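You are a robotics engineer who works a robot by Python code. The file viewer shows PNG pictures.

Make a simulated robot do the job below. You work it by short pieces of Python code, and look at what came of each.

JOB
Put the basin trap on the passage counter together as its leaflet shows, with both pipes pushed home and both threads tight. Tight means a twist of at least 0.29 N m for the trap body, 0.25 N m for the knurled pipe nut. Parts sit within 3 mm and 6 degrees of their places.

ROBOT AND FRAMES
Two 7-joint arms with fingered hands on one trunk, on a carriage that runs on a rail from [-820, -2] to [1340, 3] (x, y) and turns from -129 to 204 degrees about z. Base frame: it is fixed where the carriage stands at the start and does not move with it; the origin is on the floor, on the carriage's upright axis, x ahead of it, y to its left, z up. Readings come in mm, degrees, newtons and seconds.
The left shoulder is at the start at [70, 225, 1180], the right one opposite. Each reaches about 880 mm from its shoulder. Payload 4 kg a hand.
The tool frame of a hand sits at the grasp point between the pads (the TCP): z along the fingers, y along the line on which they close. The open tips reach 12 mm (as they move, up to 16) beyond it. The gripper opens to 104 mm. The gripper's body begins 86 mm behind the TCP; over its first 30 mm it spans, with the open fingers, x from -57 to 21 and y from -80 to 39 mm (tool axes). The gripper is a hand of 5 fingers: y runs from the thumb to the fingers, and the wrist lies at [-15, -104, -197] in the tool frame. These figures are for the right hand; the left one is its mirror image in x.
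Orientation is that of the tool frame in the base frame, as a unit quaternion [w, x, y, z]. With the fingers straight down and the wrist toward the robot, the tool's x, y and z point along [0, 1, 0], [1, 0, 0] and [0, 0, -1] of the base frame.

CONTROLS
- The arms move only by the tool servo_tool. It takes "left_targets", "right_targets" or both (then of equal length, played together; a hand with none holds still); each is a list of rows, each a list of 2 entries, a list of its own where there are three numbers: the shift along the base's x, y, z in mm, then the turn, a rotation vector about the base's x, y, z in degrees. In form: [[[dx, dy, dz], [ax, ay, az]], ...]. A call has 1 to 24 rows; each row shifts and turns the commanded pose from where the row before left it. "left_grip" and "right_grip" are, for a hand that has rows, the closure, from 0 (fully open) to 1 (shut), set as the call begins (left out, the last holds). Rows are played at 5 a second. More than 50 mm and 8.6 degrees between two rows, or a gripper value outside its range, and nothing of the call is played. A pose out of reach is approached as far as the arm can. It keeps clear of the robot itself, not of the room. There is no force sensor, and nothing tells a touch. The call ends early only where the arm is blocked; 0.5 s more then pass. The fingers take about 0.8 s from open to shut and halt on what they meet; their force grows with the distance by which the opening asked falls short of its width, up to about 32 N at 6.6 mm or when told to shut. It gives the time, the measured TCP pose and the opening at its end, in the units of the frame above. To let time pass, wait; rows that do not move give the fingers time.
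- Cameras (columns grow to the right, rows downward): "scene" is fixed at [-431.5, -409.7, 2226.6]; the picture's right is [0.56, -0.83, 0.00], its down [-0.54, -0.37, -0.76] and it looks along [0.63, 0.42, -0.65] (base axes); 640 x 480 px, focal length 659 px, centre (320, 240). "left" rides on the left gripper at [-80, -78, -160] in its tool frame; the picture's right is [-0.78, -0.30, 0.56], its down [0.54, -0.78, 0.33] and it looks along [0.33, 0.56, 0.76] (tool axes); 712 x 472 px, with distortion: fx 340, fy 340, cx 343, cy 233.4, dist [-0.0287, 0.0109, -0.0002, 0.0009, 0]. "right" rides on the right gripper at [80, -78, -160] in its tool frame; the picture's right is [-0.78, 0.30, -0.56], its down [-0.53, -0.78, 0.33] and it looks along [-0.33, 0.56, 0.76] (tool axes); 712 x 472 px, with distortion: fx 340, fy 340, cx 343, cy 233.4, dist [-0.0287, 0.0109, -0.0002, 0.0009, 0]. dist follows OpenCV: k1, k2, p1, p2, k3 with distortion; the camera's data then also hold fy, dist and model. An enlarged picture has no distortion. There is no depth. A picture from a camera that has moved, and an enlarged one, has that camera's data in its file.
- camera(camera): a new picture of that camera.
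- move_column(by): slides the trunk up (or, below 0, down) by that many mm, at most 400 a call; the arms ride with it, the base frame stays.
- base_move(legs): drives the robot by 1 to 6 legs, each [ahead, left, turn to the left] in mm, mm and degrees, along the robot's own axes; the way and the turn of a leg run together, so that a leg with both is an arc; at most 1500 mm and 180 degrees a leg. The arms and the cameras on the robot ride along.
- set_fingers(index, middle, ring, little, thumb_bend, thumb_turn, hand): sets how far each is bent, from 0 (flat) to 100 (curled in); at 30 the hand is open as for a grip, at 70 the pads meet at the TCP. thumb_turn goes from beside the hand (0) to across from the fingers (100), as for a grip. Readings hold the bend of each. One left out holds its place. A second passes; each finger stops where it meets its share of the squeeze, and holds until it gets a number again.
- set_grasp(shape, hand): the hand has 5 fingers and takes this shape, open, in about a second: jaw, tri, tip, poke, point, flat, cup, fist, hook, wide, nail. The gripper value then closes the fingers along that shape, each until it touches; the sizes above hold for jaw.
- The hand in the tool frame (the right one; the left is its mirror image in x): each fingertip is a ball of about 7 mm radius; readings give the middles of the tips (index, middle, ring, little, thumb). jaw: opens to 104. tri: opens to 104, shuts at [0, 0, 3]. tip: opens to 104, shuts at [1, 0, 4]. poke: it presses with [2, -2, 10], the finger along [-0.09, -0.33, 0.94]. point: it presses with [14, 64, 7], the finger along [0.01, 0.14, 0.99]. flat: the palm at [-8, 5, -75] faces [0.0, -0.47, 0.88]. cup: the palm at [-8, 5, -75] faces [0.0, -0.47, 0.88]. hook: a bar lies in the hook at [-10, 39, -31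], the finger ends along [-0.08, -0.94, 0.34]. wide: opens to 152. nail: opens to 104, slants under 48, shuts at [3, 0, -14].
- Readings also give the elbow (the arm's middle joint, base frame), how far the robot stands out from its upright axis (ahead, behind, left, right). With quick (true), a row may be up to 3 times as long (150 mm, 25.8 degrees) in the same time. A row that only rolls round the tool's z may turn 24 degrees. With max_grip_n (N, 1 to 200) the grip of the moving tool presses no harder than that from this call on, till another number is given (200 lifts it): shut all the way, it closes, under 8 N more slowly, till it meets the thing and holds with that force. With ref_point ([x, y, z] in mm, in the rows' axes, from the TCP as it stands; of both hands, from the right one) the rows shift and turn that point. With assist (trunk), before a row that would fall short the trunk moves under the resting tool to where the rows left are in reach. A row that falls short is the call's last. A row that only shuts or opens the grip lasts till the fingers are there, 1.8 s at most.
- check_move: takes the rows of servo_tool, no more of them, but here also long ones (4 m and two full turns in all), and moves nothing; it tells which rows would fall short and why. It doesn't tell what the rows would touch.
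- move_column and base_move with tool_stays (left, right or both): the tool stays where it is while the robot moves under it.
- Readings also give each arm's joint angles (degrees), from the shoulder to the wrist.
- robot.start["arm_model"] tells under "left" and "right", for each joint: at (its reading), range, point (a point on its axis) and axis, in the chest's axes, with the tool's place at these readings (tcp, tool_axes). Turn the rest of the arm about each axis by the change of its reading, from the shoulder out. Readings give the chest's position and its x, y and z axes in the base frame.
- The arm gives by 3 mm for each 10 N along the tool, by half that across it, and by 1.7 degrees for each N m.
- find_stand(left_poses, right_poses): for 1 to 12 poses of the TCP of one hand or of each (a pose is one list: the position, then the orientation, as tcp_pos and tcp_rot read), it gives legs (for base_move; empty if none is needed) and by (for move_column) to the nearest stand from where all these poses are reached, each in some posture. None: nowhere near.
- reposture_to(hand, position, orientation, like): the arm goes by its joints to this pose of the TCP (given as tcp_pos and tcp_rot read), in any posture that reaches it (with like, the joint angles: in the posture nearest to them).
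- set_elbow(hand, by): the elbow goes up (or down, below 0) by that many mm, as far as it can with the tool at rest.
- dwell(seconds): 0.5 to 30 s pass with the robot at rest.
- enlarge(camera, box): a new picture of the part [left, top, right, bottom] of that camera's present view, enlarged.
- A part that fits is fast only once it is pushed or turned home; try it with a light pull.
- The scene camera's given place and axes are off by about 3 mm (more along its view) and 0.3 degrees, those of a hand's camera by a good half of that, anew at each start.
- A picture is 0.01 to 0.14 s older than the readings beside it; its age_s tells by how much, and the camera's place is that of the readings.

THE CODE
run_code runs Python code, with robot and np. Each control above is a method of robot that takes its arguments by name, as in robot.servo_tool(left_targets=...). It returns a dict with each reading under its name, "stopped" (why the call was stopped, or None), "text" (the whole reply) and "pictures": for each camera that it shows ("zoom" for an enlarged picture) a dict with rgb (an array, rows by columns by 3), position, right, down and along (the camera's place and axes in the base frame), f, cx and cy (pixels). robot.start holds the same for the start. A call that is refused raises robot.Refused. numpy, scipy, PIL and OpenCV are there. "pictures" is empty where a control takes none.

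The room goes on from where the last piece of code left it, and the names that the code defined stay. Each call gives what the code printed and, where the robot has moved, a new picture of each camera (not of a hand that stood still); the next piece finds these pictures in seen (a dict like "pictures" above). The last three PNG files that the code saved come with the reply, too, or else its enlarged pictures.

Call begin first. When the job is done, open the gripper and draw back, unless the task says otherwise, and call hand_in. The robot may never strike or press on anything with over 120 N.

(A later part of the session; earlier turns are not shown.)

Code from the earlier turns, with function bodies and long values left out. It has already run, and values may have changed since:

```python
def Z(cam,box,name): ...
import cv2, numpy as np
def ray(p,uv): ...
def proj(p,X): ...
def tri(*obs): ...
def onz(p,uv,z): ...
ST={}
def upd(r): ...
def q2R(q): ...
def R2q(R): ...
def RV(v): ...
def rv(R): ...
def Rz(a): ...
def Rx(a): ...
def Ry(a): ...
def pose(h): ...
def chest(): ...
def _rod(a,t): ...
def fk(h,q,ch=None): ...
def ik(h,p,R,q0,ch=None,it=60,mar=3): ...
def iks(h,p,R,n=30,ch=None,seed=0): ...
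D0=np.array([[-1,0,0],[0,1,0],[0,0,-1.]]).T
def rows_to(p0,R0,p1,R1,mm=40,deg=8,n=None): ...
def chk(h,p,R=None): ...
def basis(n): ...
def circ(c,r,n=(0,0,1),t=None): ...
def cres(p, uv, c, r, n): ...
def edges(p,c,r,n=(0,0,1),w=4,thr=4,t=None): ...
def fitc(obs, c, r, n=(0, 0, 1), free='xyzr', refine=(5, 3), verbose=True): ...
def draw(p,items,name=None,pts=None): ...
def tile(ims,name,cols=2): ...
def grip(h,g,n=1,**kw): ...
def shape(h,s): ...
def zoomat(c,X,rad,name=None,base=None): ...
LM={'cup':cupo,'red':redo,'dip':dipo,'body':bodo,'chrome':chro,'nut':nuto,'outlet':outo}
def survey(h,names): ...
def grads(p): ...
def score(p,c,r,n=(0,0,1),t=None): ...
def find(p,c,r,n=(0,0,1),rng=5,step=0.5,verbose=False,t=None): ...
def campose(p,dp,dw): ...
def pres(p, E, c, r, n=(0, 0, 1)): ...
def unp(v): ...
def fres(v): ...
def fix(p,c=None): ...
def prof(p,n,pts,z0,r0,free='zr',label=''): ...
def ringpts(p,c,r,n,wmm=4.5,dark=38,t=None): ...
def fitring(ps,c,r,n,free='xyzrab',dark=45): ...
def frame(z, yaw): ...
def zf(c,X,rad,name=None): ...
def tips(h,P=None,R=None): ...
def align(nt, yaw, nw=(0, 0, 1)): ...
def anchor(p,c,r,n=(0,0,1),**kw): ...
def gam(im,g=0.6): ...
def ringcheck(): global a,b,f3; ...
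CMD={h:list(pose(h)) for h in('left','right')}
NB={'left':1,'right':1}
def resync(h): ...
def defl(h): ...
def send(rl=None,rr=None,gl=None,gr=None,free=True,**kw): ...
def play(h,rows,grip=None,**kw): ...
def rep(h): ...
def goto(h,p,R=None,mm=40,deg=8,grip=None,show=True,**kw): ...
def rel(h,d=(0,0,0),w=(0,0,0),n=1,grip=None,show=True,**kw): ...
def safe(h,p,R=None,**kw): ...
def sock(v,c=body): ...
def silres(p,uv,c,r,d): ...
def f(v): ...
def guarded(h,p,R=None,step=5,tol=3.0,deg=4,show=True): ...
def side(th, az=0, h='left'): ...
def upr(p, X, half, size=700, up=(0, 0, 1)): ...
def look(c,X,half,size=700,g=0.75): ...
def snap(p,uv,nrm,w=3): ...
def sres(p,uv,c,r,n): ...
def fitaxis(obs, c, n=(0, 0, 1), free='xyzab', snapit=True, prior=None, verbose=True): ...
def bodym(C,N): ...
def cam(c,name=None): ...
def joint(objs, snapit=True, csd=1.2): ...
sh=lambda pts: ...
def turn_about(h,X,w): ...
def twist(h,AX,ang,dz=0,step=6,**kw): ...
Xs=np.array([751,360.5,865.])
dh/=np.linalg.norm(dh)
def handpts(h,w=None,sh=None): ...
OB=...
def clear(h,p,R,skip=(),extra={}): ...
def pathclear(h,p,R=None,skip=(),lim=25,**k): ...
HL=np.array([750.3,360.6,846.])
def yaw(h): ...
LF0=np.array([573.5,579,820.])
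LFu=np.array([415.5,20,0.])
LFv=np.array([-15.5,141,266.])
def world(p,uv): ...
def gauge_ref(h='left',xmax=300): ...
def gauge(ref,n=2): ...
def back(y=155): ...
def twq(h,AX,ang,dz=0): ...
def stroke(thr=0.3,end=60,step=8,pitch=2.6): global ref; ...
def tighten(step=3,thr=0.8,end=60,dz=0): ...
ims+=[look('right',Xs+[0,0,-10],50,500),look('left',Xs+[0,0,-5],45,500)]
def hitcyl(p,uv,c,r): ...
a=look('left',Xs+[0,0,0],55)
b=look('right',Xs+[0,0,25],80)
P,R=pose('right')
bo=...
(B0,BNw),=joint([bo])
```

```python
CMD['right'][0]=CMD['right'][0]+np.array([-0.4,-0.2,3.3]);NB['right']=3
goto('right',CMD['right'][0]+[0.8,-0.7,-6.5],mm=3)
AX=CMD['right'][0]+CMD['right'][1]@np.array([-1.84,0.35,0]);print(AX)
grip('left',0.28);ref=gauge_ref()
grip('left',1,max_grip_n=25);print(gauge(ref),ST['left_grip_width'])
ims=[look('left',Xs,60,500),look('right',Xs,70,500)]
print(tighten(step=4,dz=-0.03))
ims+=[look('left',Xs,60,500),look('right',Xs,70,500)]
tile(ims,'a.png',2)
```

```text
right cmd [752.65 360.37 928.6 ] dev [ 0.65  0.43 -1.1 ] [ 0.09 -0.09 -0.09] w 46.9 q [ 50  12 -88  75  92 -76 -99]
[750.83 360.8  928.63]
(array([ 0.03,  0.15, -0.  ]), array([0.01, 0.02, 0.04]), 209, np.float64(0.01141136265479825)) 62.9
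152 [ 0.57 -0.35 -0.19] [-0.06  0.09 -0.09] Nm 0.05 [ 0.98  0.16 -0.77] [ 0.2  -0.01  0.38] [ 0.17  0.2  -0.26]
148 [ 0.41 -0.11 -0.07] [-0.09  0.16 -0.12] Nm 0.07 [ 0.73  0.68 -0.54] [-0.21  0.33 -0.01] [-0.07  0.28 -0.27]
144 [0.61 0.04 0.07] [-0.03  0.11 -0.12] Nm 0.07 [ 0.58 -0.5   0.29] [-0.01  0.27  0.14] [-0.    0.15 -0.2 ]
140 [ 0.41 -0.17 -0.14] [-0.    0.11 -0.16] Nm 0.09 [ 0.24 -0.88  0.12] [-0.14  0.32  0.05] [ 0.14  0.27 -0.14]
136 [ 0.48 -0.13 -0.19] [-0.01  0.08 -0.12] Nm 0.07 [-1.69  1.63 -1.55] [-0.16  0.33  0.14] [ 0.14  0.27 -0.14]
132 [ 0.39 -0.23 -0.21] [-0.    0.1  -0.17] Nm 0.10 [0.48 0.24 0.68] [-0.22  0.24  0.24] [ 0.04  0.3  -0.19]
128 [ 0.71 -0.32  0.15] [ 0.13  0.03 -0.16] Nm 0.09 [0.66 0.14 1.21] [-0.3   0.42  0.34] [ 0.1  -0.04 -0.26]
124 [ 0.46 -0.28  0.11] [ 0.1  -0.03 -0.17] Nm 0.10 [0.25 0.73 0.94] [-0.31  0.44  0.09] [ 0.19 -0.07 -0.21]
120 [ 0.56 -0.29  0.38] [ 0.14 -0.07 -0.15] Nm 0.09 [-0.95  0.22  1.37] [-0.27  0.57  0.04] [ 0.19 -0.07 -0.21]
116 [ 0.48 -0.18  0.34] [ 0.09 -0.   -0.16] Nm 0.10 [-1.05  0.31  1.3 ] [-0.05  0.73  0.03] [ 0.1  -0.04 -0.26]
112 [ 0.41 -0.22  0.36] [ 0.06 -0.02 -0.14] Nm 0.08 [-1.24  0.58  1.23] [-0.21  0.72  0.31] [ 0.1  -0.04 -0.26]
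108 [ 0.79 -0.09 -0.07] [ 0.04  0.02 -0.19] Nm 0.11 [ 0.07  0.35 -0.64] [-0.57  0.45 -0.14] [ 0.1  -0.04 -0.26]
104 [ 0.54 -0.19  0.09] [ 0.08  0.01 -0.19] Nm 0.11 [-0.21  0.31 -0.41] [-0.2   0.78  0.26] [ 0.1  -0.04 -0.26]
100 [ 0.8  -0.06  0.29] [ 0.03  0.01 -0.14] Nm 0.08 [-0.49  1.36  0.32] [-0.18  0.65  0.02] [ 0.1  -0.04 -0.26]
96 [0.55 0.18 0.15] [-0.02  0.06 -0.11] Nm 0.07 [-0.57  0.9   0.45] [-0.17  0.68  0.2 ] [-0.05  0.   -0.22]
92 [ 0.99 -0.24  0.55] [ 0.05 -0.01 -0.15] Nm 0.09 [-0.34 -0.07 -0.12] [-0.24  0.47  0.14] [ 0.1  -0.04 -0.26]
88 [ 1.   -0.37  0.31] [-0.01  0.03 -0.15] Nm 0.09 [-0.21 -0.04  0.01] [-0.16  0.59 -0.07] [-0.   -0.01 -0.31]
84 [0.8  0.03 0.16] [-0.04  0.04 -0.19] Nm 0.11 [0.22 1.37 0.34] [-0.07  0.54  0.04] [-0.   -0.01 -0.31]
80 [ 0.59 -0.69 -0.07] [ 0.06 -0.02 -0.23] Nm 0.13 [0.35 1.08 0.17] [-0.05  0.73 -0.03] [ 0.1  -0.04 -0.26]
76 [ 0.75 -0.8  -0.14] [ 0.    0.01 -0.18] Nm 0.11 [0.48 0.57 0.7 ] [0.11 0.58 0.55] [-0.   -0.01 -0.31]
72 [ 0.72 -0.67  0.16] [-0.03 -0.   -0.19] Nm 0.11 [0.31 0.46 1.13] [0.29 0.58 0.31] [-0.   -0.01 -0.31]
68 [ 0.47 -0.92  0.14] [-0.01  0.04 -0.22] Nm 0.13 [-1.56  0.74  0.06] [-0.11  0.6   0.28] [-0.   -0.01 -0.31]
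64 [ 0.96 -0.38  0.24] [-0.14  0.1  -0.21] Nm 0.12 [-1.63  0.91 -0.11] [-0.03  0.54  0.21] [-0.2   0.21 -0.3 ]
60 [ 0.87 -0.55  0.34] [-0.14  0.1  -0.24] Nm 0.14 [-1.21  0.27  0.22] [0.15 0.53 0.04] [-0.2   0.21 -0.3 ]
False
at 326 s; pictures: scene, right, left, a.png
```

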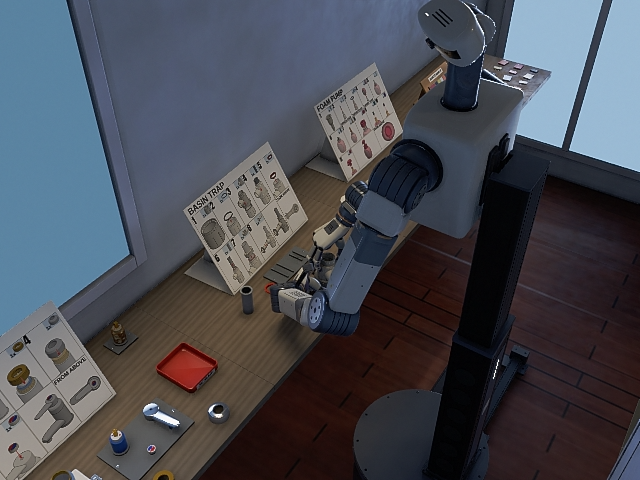

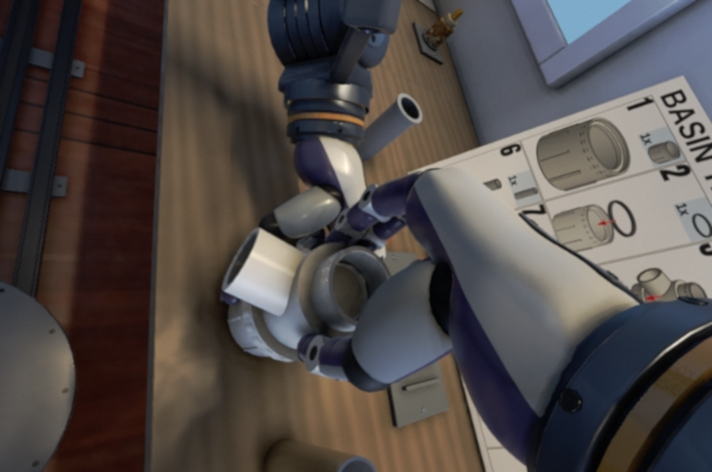

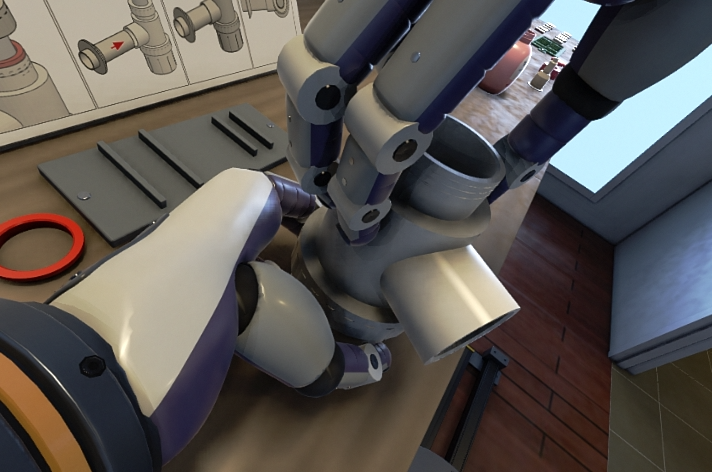

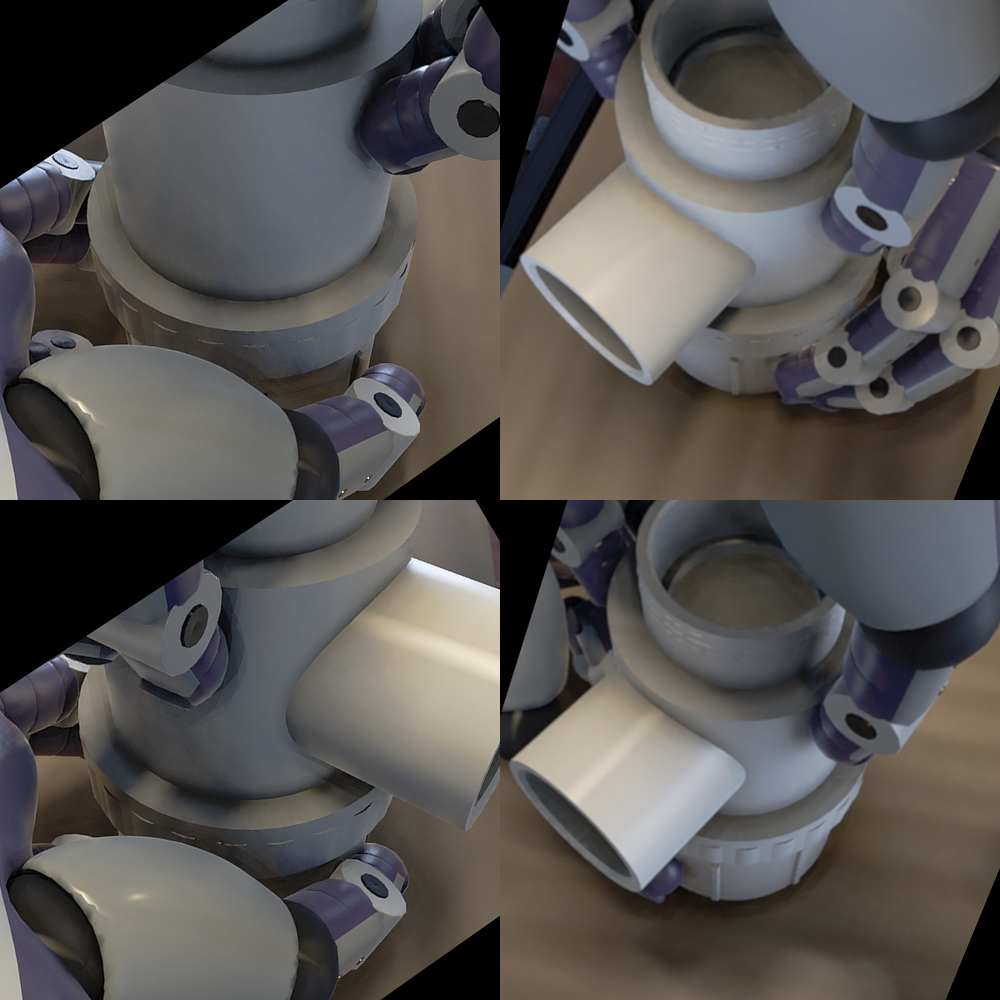

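```python
def stroke2(thr=0.5,step=4,end=60,up=0):
    global ref
    grip('left',0.1)
    if up: rel('right',[0,0,up],free=False,show=False)
    back(156)
    grip('left',0.28);ref=gauge_ref()
    grip('left',1,max_grip_n=28);grip('left',1,n=3);g=gauge(ref,1);log=[('0',round(g[1][2],2).item(),ST['left_grip_width'])]
    while yaw('right')>end+1:
        twq('right',AX,-step,dz=-step*2/360);g=gauge(ref,1);d,w=defl('right');log.append((round(yaw('right')),round(g[1][2],2).item()))
        if abs(g[1][2])>thr or np.linalg.norm(d)>5: print(log);print('RISE',g,d,w);return True
    print(log,g[0],'z',pose('right')[0][2],'wl',ST['left_grip_width']);return False
ims=[]
for c in range(2):
    done=stroke2(up=2.5 if c==0 else 0);ims.append(look('left',Xs,60,500));ims.append(look('right',Xs,70,500))
    if done:break
tile(ims,'a.png',2)
```

```text
right cmd [752.65 360.37 930.38] dev [-0.05  0.53  0.52] [-0.44  0.14  0.1 ] w 46.3 q [ 52  12 -90  75  94 -75 -99]
[('0', -0.02, 52.0), (152, -0.1), (148, -0.11), (144, -0.14), (140, -0.13), (136, -0.15), (132, -0.14), (128, -0.16), (124, -0.15), (120, -0.17), (116, -0.15), (112, -0.12), (108, -0.17), (104, -0.17), (100, -0.15), (96, -0.16), (92, -0.13), (88, -0.16), (84, -0.13), (80, -0.15), (76, -0.13), (72, -0.14), (68, -0.16), (64, -0.17), (60, -0.11)] [ 0.77 -0.1   0.08] z 930.2 wl 51.4
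right cmd [752.65 360.37 929.84] dev [-0.15 -0.27  2.26] [-0.27 -0.13  0.1 ] w 45.8 q [ 54  12 -94  75  97 -73 -99]
[('0', 0.04, 52.2), (152, -0.07), (148, -0.1), (144, -0.08), (140, -0.13), (136, -0.14), (132, -0.14), (128, -0.14), (124, -0.13), (120, -0.13), (116, -0.13), (112, -0.15), (108, -0.14), (104, -0.15), (100, -0.16), (96, -0.13), (92, -0.15), (88, -0.14), (84, -0.19), (80, -0.18), (76, -0.17), (72, -0.15), (68, -0.16), (64, -0.18), (60, -0.18)] [ 0.66 -0.72 -0.16] z 930.8 wl 50.5
at 374 s; pictures: scene, a.png
```

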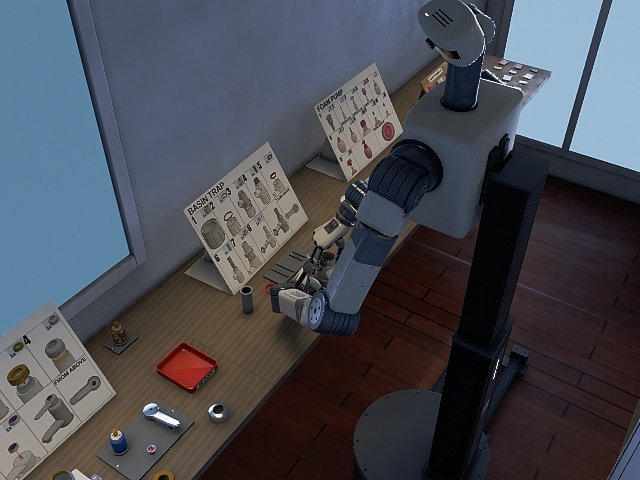

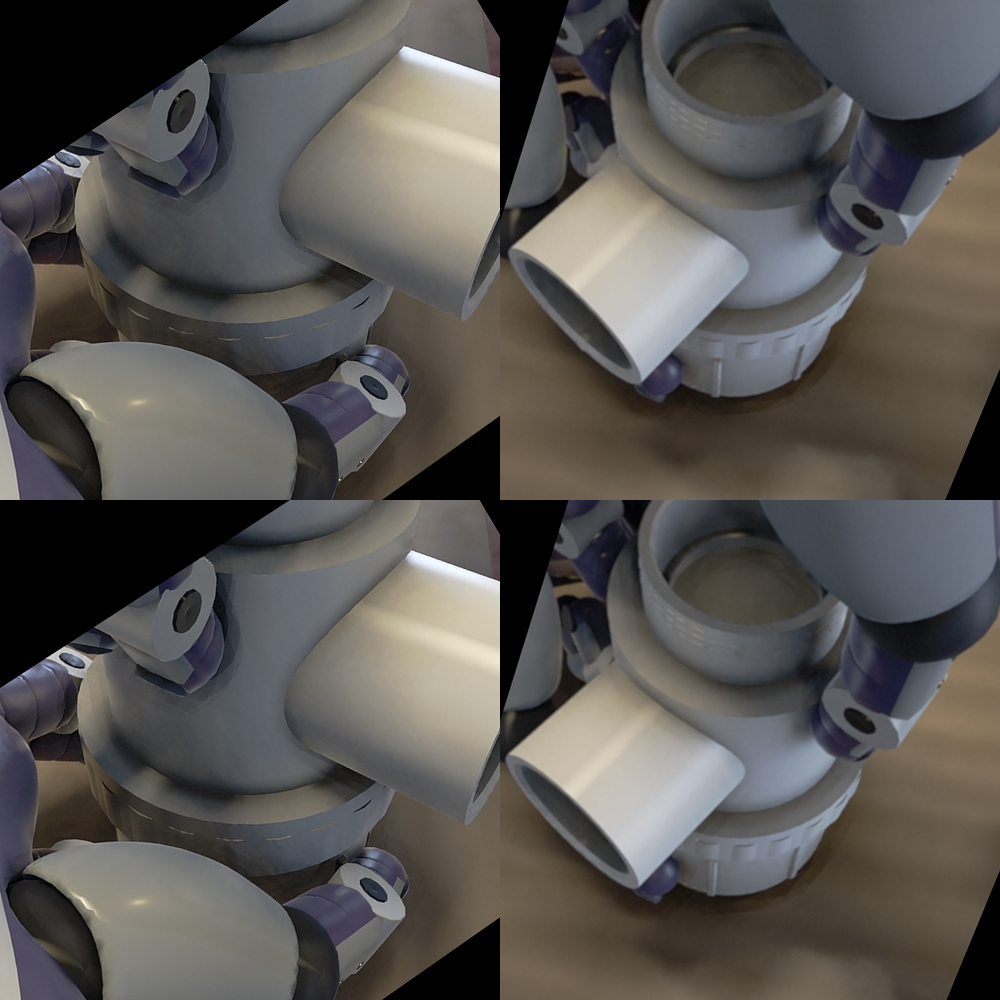

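```python
ims=[]
for c in range(3):
    done=stroke2(thr=0.4);ims.append(look('left',Xs,60,500));ims.append(look('right',Xs,70,500))
    if done:break
tile(ims,'a.png',2)
```

```text
right cmd [752.65 360.37 929.31] dev [0.55 0.03 0.99] [-0.08  0.18  0.1 ] w 45.7 q [  55   12  -96   75   99  -71 -100]
[('0', 0.02, 51.1), (152, -0.11), (148, -0.1), (144, -0.1), (140, -0.09), (136, -0.13), (132, -0.15), (128, -0.15), (124, -0.1), (120, -0.13), (116, -0.15), (112, -0.16), (108, -0.14), (104, -0.14), (100, -0.15), (96, -0.1), (92, -0.1), (88, -0.11), (84, -0.15), (80, -0.14), (76, -0.14), (72, -0.17), (68, -0.16), (64, -0.18), (60, -0.16)] [ 1.06 -1.12 -0.14] z 931.8 wl 50.7
right cmd [752.65 360.37 928.78] dev [1.85 0.73 2.42] [ 0.09 -0.09  0.21] w 45.3 q [  58   12 -100   75  102  -69 -100]
[('0', -0.06, 52.4), (152, -0.11), (148, -0.09), (144, -0.1), (140, -0.11), (136, -0.1), (132, -0.14), (128, -0.15), (124, -0.12), (120, -0.13), (116, -0.16), (112, -0.16), (108, -0.24), (104, -0.32), (100, -0.38), (96, -0.47)]
RISE (array([ 0.68, -0.25,  0.12]), array([ 0.03,  0.06, -0.47]), 197, np.float64(0.012528966509100826)) [ 0.53 -0.3   2.76] [0.02 0.2  0.65]
at 415 s; pictures: scene, right, a.png
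```

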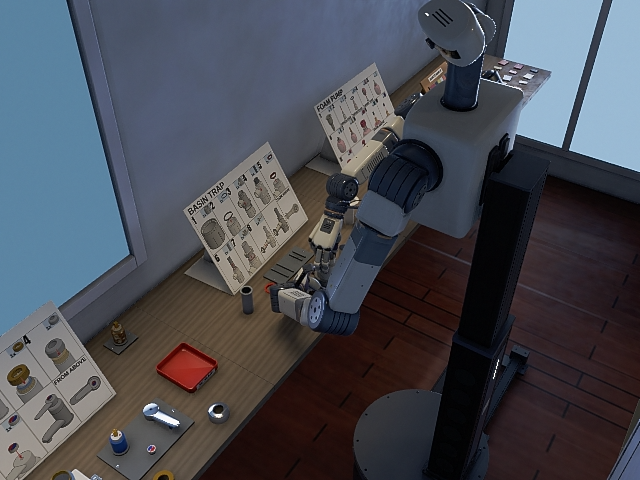

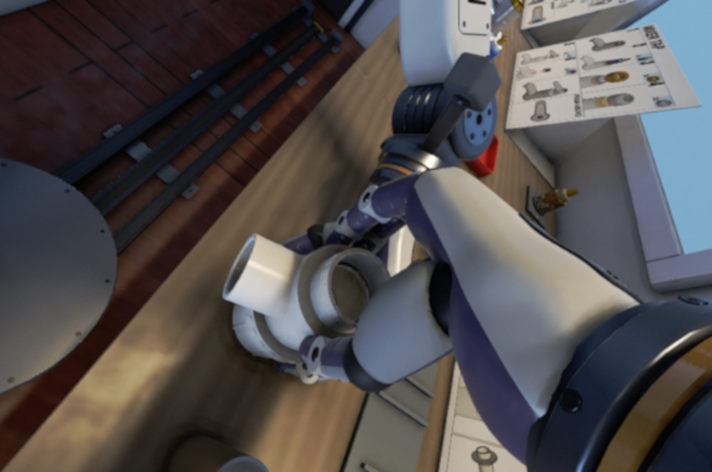

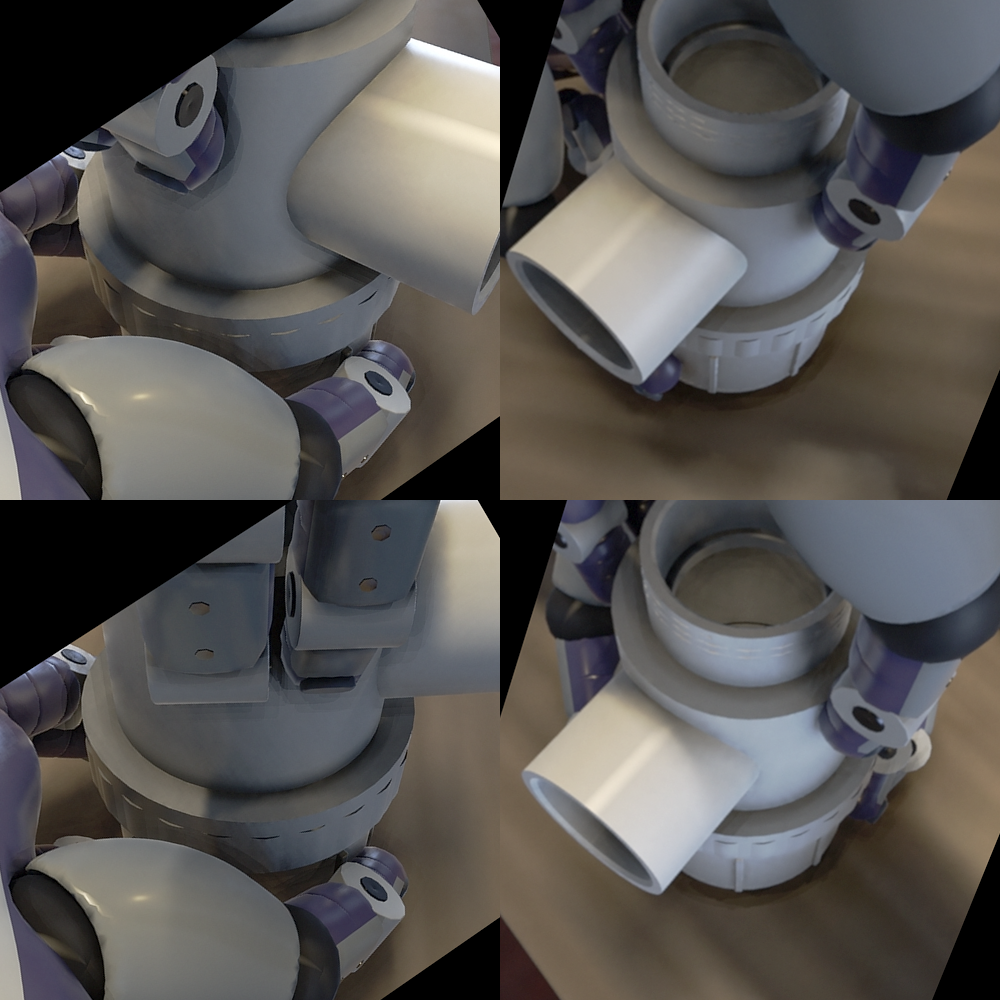

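```python
ims=[look('left',Xs,60,500),look('right',Xs,70,500)]
print(tighten(step=3,thr=0.8,end=72))
ims+=[look('left',Xs,60,500),look('right',Xs,70,500)]
print(ST['right_fingertips'],ST['left_fingertips'])
tile(ims,'a.png',2)
```

```text
93 [ 0.79 -0.41  0.28] [-0.02  0.09 -0.62] Nm 0.36 [ 1.03 -0.38  3.06] [-0.16  0.54  0.82] [-0.01  0.1  -0.72]
90 [ 0.68 -0.36  0.42] [-0.04  0.11 -0.67] Nm 0.40 [ 0.82 -0.46  2.86] [0.09 0.48 0.98] [ 0.12  0.16 -0.69]
87 [ 0.77 -0.28  0.52] [-0.05  0.13 -0.76] Nm 0.45 [ 0.22 -1.14  2.66] [-0.07  0.51  0.74] [-0.08  0.23 -0.79]
84 [ 0.48 -0.21  0.35] [-0.14  0.22 -0.86] Nm 0.50 [ 0.22 -1.13  2.66] [0.17 0.44 1.06] [-0.08  0.23 -0.79]
True
[[9.3, 30.8, 3.8], [-7.1, 33.0, 3.9], [-25.3, -5.6, -64.5], [-37.8, -6.0, -69.3], [-1.5, -32.2, 3.7]] [[-10.1, 33.9, 3.4], [8.6, 36.6, 3.9], [24.5, -4.3, -64.8], [36.7, -6.0, -71.2], [-0.1, -36.0, 3.3]]
at 418 s; pictures: scene, right, a.png
```

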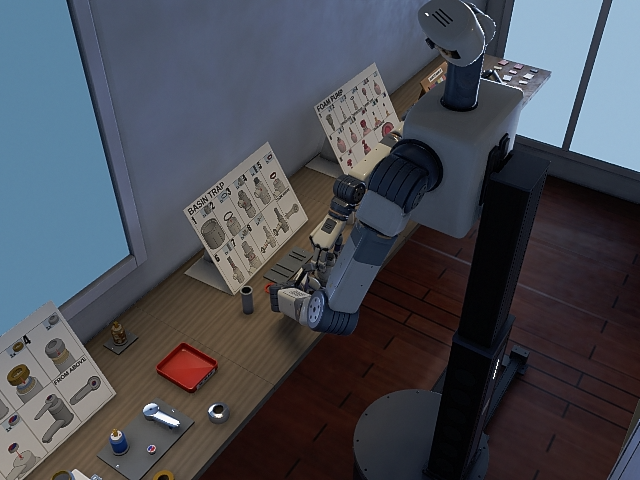

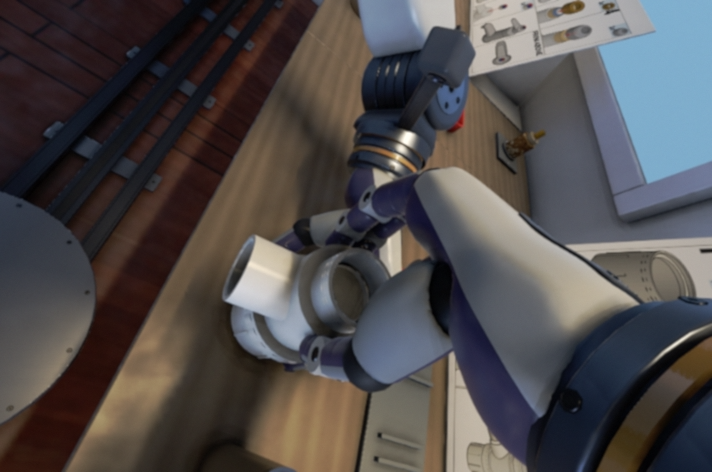

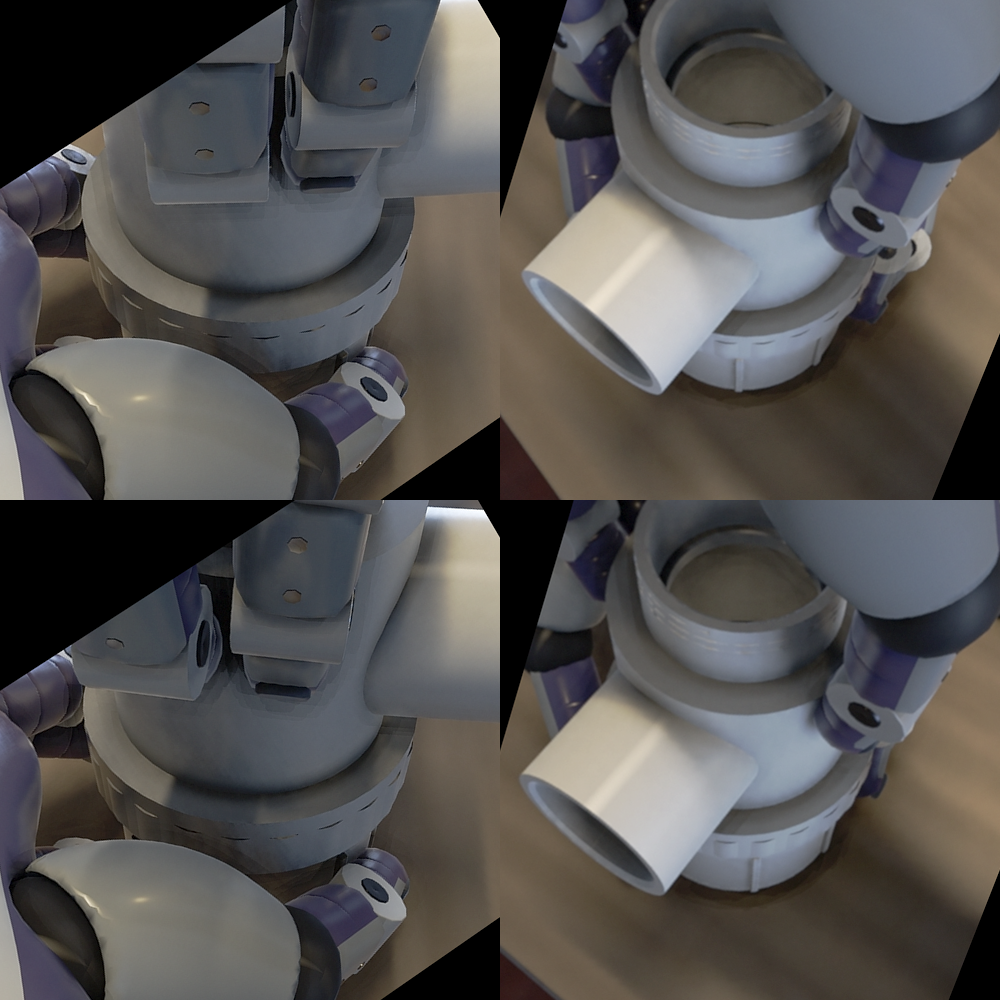

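```python
twq('right',AX,3)
grip('left',0.05)
def recal(h,n=4):
    ds=[];ws=[]
    for i in range(n):
        rel(h,[0,0,1.5 if i%2==0 else -1.5],free=False,show=False);d,w=defl(h);ds.append(d);ws.append(w)
    d=np.mean(ds,0);w=np.mean(ws,0);CMD[h][0]=CMD[h][0]+d;CMD[h][1]=RV(w)@CMD[h][1];NB[h]=n;print('recal',h,d,w)
back(120);back(162)
recal('right')
b=look('right',Xs+[0,0,25],80);a=look('left',Xs,55)
tile([a,b],'a.png')
```

```text
right cmd [752.05 359.38 928.44] dev [ 0.95 -0.08  3.06] [-0.34  0.21  0.16] w 45.5 q [  57   22 -102   89   94  -44  -65]
right cmd [752.69 360.56 928.44] dev [1.41 0.54 2.86] [-0.16  0.2   0.17] w 45.5 q [  59   10 -102   73  104  -71 -105]
recal right [0.64 0.14 2.71] [-0.14  0.16 -0.03]
at 425 s; pictures: scene, right, left, a.png
```

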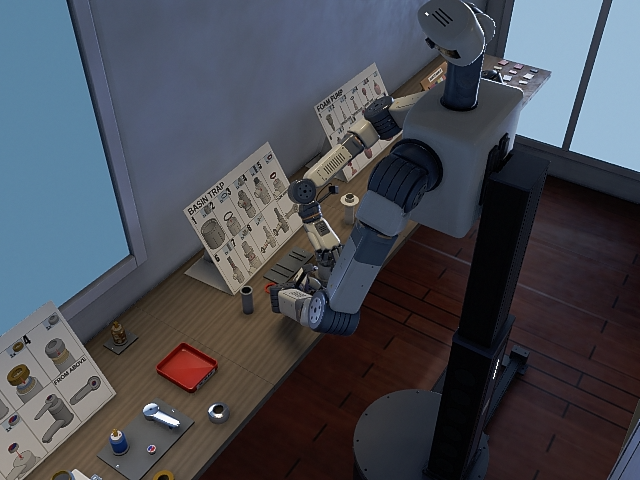

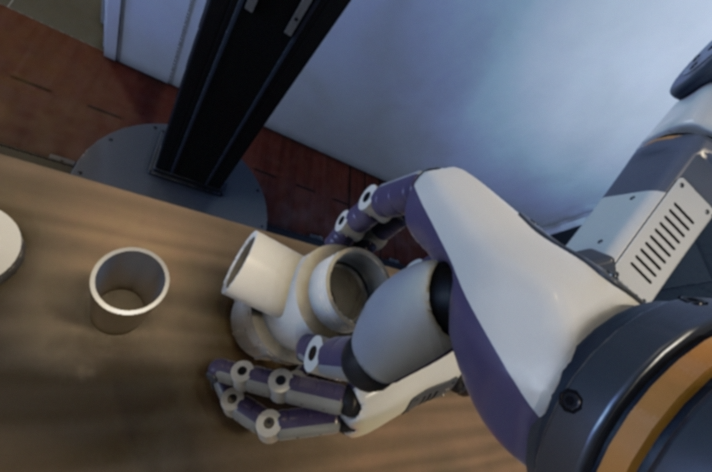

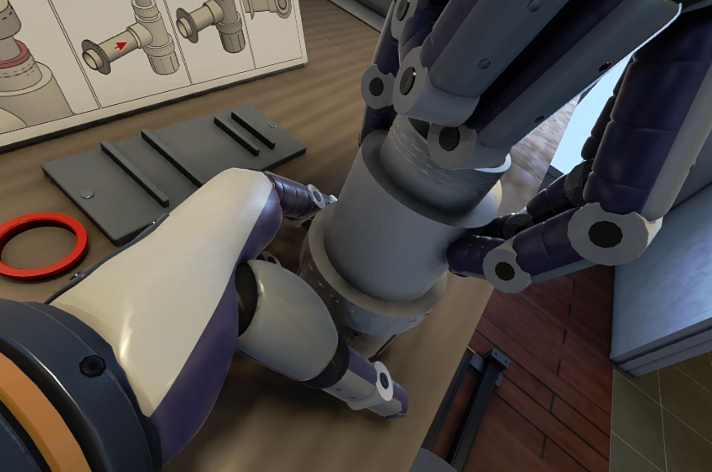

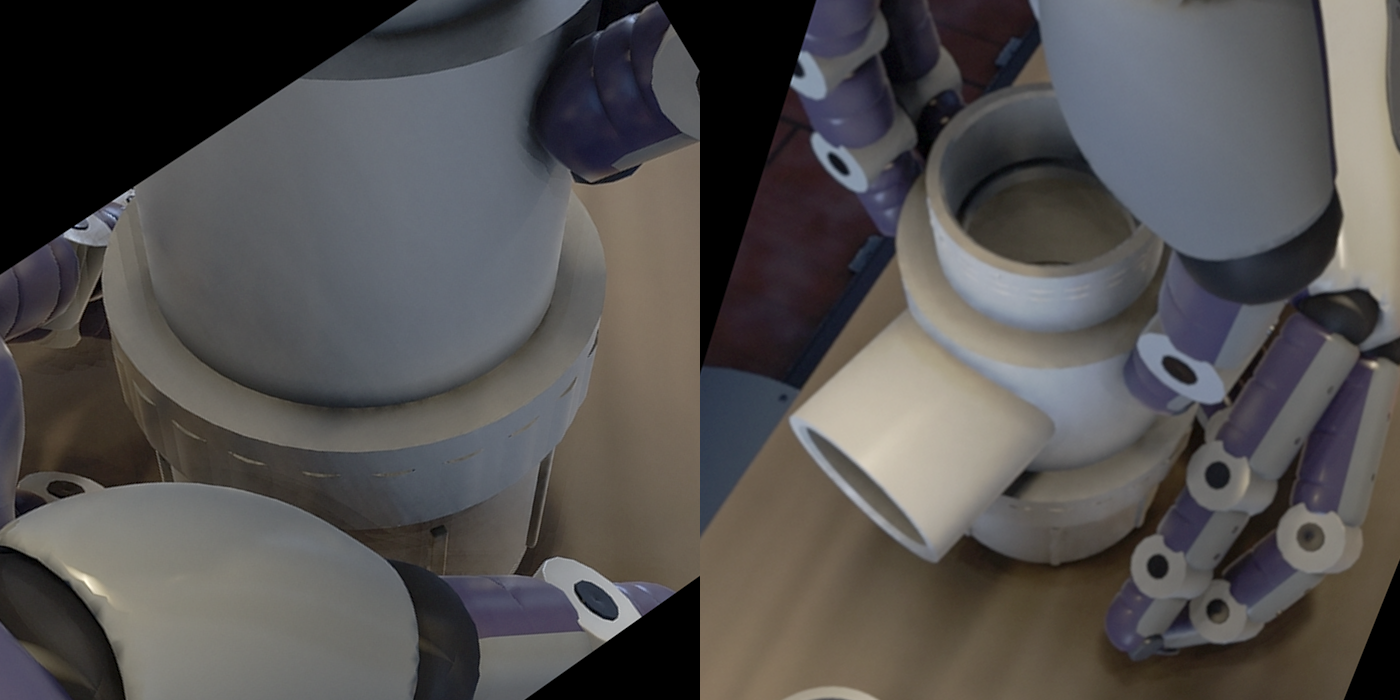

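```python
for k in range(12):
    rel('right',[0,0,-1.3],free=False,show=False);d,w=defl('right');print(round(CMD['right'][0][2],1),d,w)
    if d[2]>2.0: break
rel('right',[0,0,1],free=False)
grip('right',0.42);grip('right',0.2)
guarded('right',CMD['right'][0]+[0,0,30],step=10)
goto('right',CMD['right'][0]+[0,0,50],mm=20)
top=np.array([751,360.5,944.])
b=look('right',top+[10,0,-20],70);a=look('left',top+[0,0,-20],60)
tile([a,b],'a.png')
```

```text
929.8 [0.57 1.2  0.45] [-0.02  0.03 -0.03]
928.6 [ 1.57  1.5  -0.75] [-0.02  0.03 -0.03]
927.3 [ 0.88  0.5  -1.95] [-0.02  0.03 -0.03]
926.0 [ 0.88  0.7  -0.75] [-0.02  0.03 -0.03]
924.7 [-0.12  1.7  -0.75] [-0.02  0.03 -0.03]
923.4 [-0.62  1.5   0.05] [-0.02  0.03 -0.03]
922.1 [-0.62  0.    0.95] [ 0.09  0.01 -0.03]
920.8 [-1.03 -0.2   1.85] [-0.02  0.03  0.08]
919.5 [-2.33  0.1   5.05] [0.09 0.02 0.08]
right cmd [753.33 360.7  920.45] dev [-2.12  0.3   4.25] [0.09 0.02 0.08] w 45.7 q [  59    9 -103   71  104  -70 -106]
right cmd [753.33 360.7  950.45] dev [ 0.38 -1.5  -0.45] [ 0.09  0.01 -0.03] w 82.6 q [  61   11 -101   76  104  -71 -103]
right cmd [ 753.26  360.72 1000.24] dev [-0.26  0.08 -0.84] [ 0.07  0.01 -0.02] w 82.6 q [  65   13 -100   84  106  -73  -97]
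at 435 s; pictures: scene, right, a.png
```

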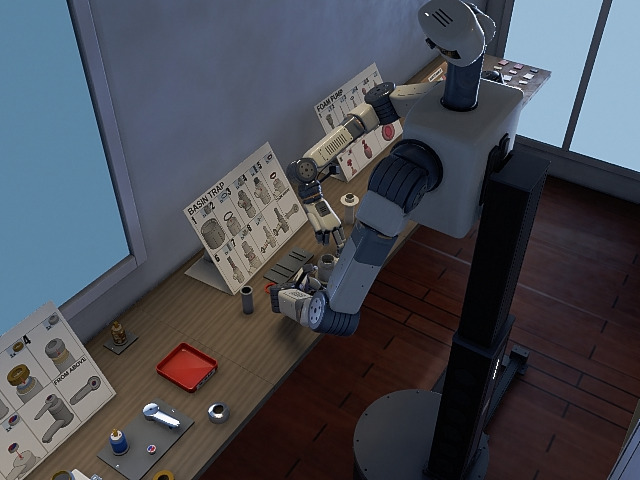

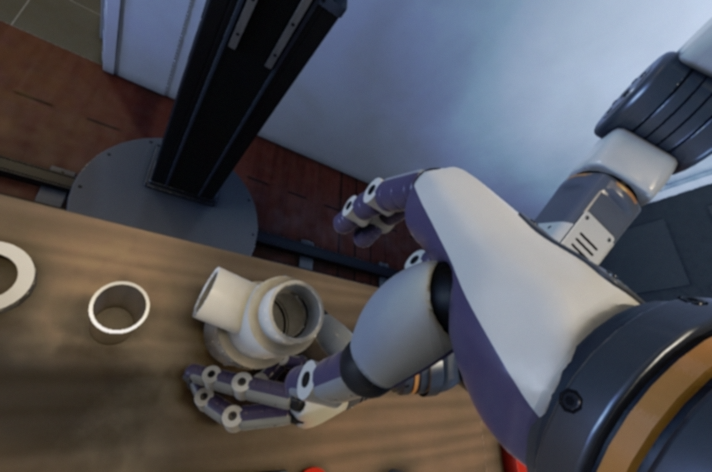

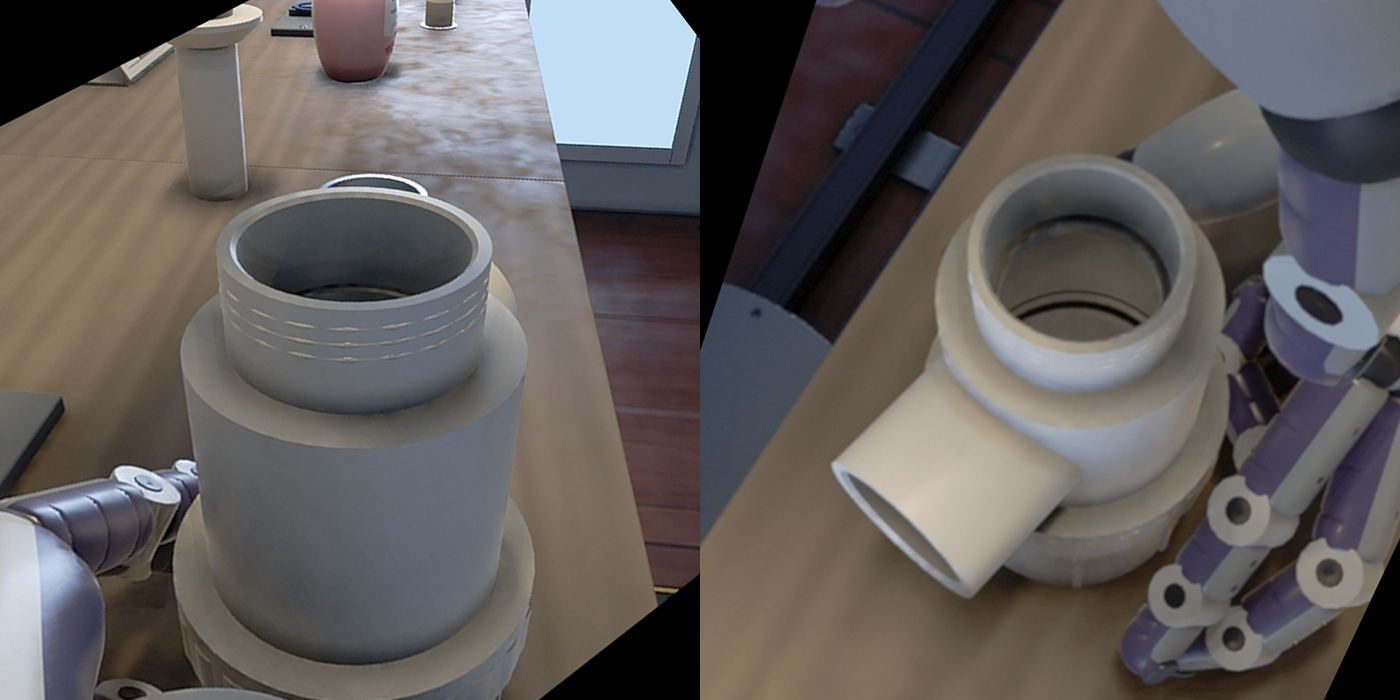

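```python
bo=dict(c=top,n=(0,0,1),sd=(5,5,0.2),obs=[(a,'c',0,21.45,[(217,255),(270,296),(350,310),(440,292),(492,250),(440,199),(350,187),(270,203)]),(a,'c',-17.3,28.8,[(181,355),(250,430),(350,449),(470,420),(527,350)]),
   (b,'c',0,21.45,sh([(968,250),(1010,330),(1085,353),(1160,325),(1196,255),(1160,180),(1085,154),(1010,177)])),(b,'c',-17.3,28.8,sh([(936,290),(980,390),(1080,427),(1180,392),(1224,300)]))])
(top,_),=joint([bo])
OB['asm']=(top[0],top[1],36,top[2]-55);OB['asm2']=(top[0],top[1],29,top[2]-17);OB['asm3']=(top[0],top[1],22,top[2]);OB['sock']=(top[0]+38,top[1]-6,22,top[2]-24)
goto('right',[860,380,1020],Rz(120)@D0,mm=30)
p1=HL-dh*55+[0,0,15];pathclear('left',p1)
guarded('left',p1,step=10)
p2=HL-dh*75+[0,0,130];pathclear('left',p2)
```

```text
obj 0 [749.79 360.4  945.83] tilt [0.   0.04] [1.3, 1.6, 0.4, 0.7]
shifts [-0.5  0.6  0.7  0.6 -0.6 -0.9]
right cmd [ 860.02  379.83 1019.97] dev [ 0.08 -0.83 -0.17] [-0.08  0.05  0.21] w 82.7 q [ 66  41 -98 104 102 -53 -70]
clear left {'asm': (-1.0, 0.0), 'asm2': (6.0, 0.0), 'asm3': (13.0, 0.0), 'sock': (18.0, 0.0), 'table': (5.5, 0.0)}
left cmd [705.25 392.15 861.  ] dev [ 0.95 -0.35 -0.4 ] [-0.13 -0.08 -0.1 ] w 100.6 q [ 13  27 -42  62 111 -53 -42]
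clear left {'table': (20.5, 0.0)}
at 442 s; pictures: scene, right, left
```

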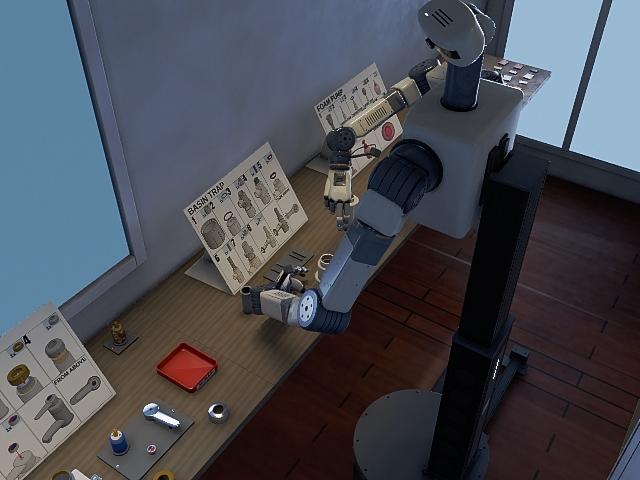

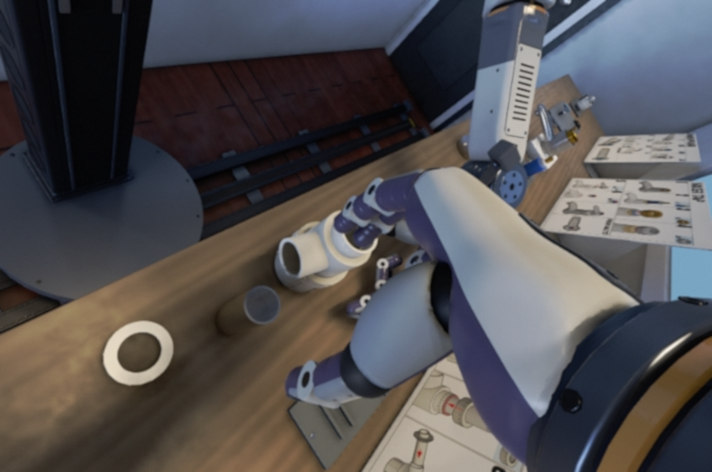

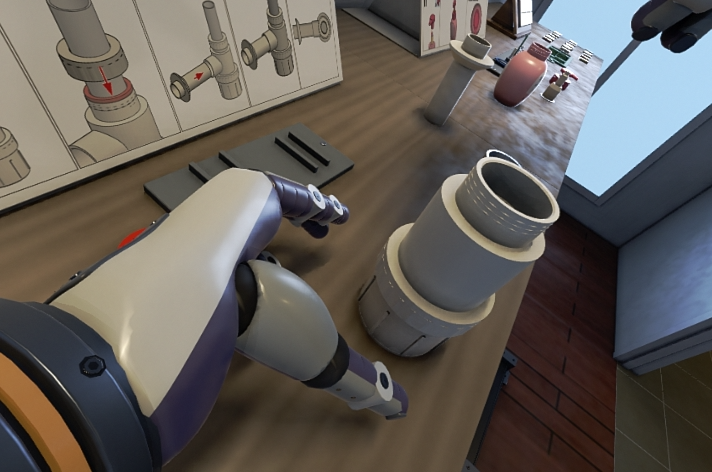

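```python
def mv(h,p,R=None,lim=12,skip=(),**kw):
    res=pathclear(h,p,R,skip=skip,lim=lim)
    if any(v[1]>0 for v in res.values()): raise RuntimeError('too close')
    return safe(h,p,R,**kw)
safe('left',p2,mm=20)
Rd=Rz(-55)@D0
mv('left',[600,450,1010],Rd,mm=25,deg=6)
mv('left',[550,502,960],Rd,mm=20)
mv('right',[940,400,1040],Rz(90)@D0,mm=30,deg=6)
def lfp(s,r): return LF0+LFu*s+LFv*r
z1=look('right',lfp(0.8,0.62),90);z2=look('left',LM['dip'][0]+[0,0,-30],60)
tile([z for z in(z1,z2) if z],'a.png')
```

```text
left cmd [689.12 403.48 976.2 ] dev [ 1.28 -0.68  1.  ] [ 0.03  0.11 -0.05] w 100.6 q [ 14  40 -43  88 108 -49 -21]
clear left {}
left cmd [ 599.84  450.11 1010.16] dev [-0.94  0.69  0.94] [ 0.18  0.13 -0.02] w 100.6 q [ 25  54 -52 110  60 -47 -13]
clear left {}
left cmd [550.19 502.26 959.79] dev [ 1.31  1.84 -1.49] [-0.05 -0.09 -0.16] w 100.6 q [ 28  50 -52  91  74 -43 -34]
clear right {}
right cmd [ 939.99  400.01 1040.07] dev [-0.09  0.09  0.43] [-0.    0.14  0.14] w 82.7 q [ 67  59 -99 113  96 -40 -48]
at 449 s; pictures: scene, right, left, a.png
```

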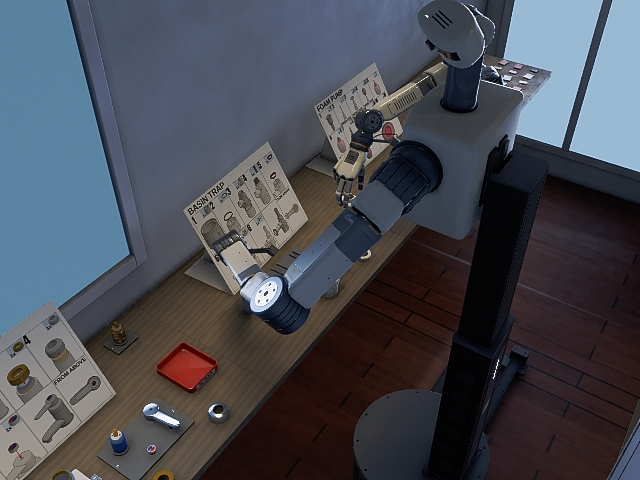

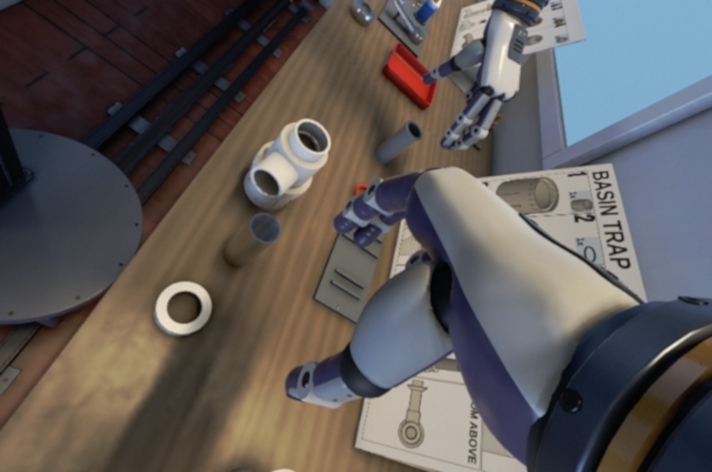

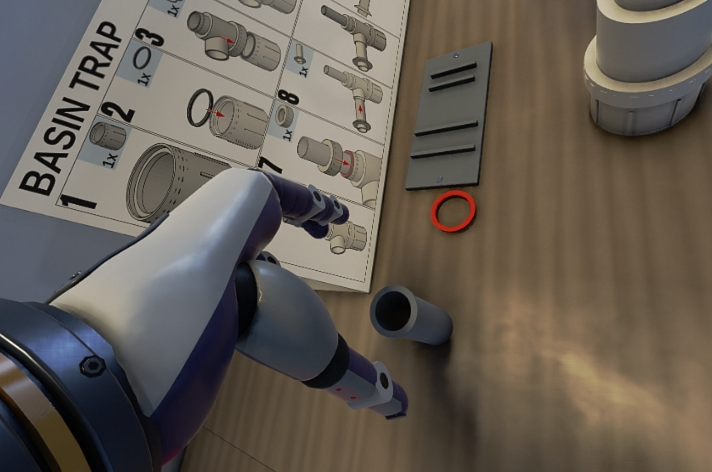

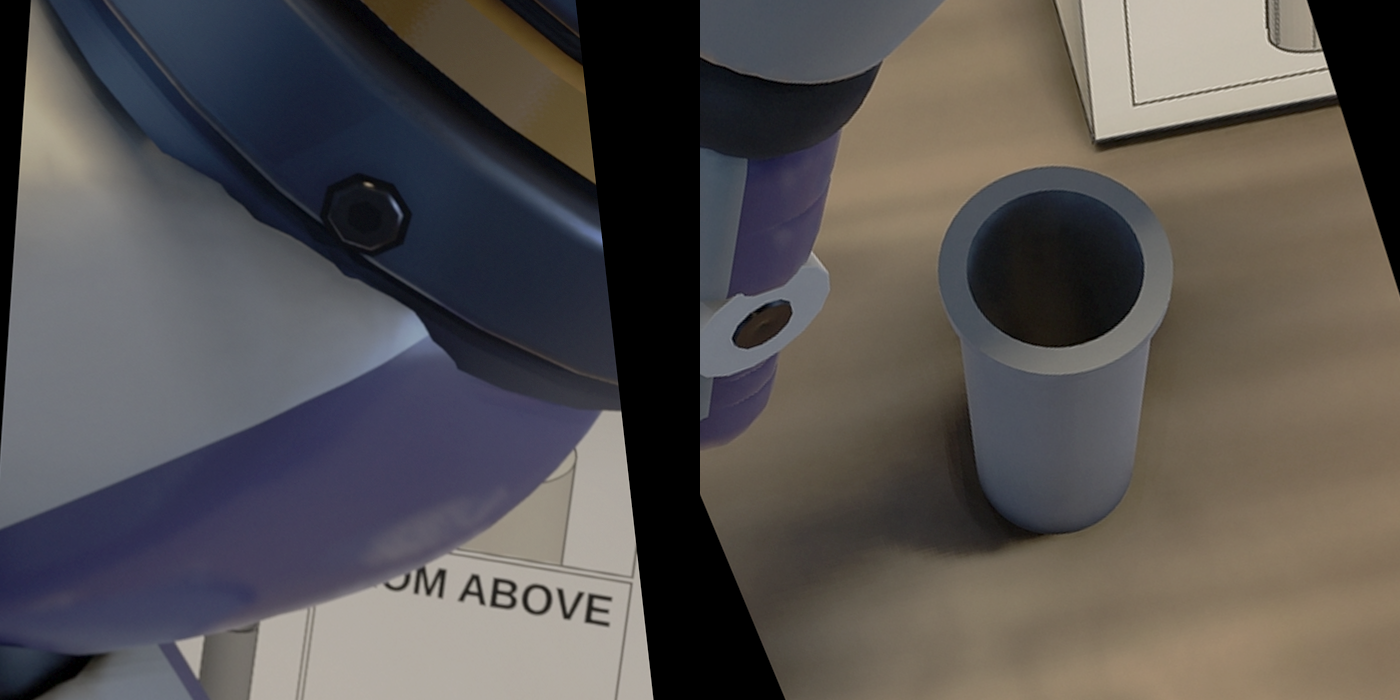

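```python
def locate(h,c,r,half=45,rng=5,t=None,name=None):
    z=zf(h,c,half);cc,E,q=find(z,c,r,rng=rng,t=t,verbose=True)
    if name: draw(z,[(cc,r)],name)
    return cc,len(E),q,z
c1,_,_,_=locate('left',LM['dip'][0],18.2)
grip('left',0.35)
goto('left',[c1[0],c1[1],926],mm=12)
c2,n,q,z=locate('left',c1,18.2,name='a.png')
if n>70 and np.linalg.norm(c2-c1)<3:
    dip=(c1+c2)/2
    if guarded('left',[dip[0],dip[1],897],step=5):
        grip('left',0.56);b0=look('left',dip+[0,0,-25],55)
        grip('left',1,max_grip_n=7);grip('left',1,n=2);rep('left');print(ST['left_fingertips'])
        b1=look('left',dip+[0,0,-25],55);tile([b0,b1],'b.png')
```

```text
found [550.48 502.5  904.22] 114 0.5
left cmd [550.62 502.7  926.15] dev [0.98 1.4  1.05] [ 0.09 -0.04 -0.  ] w 65.6 q [ 27  48 -53  86  75 -40 -38]
found [549.42 503.87 904.22] 114 0.22
left cmd [549.95 503.18 897.  ] dev [0.65 0.42 0.3 ] [-0.01  0.02 -0.  ] w 65.6 q [ 26  45 -54  81  77 -38 -43]
left cmd [549.95 503.18 897.  ] dev [0.35 0.32 0.5 ] [ 0.09 -0.04 -0.  ] w 25.6 q [ 26  45 -54  81  77 -38 -43]
[[-9.8, 18.9, 4.6], [9.2, 20.0, 4.1], [25.5, -6.6, -60.9], [36.1, -7.9, -66.6], [0.3, -22.6, 3.2]]
at 459 s; pictures: scene, left, a.png, b.png
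```

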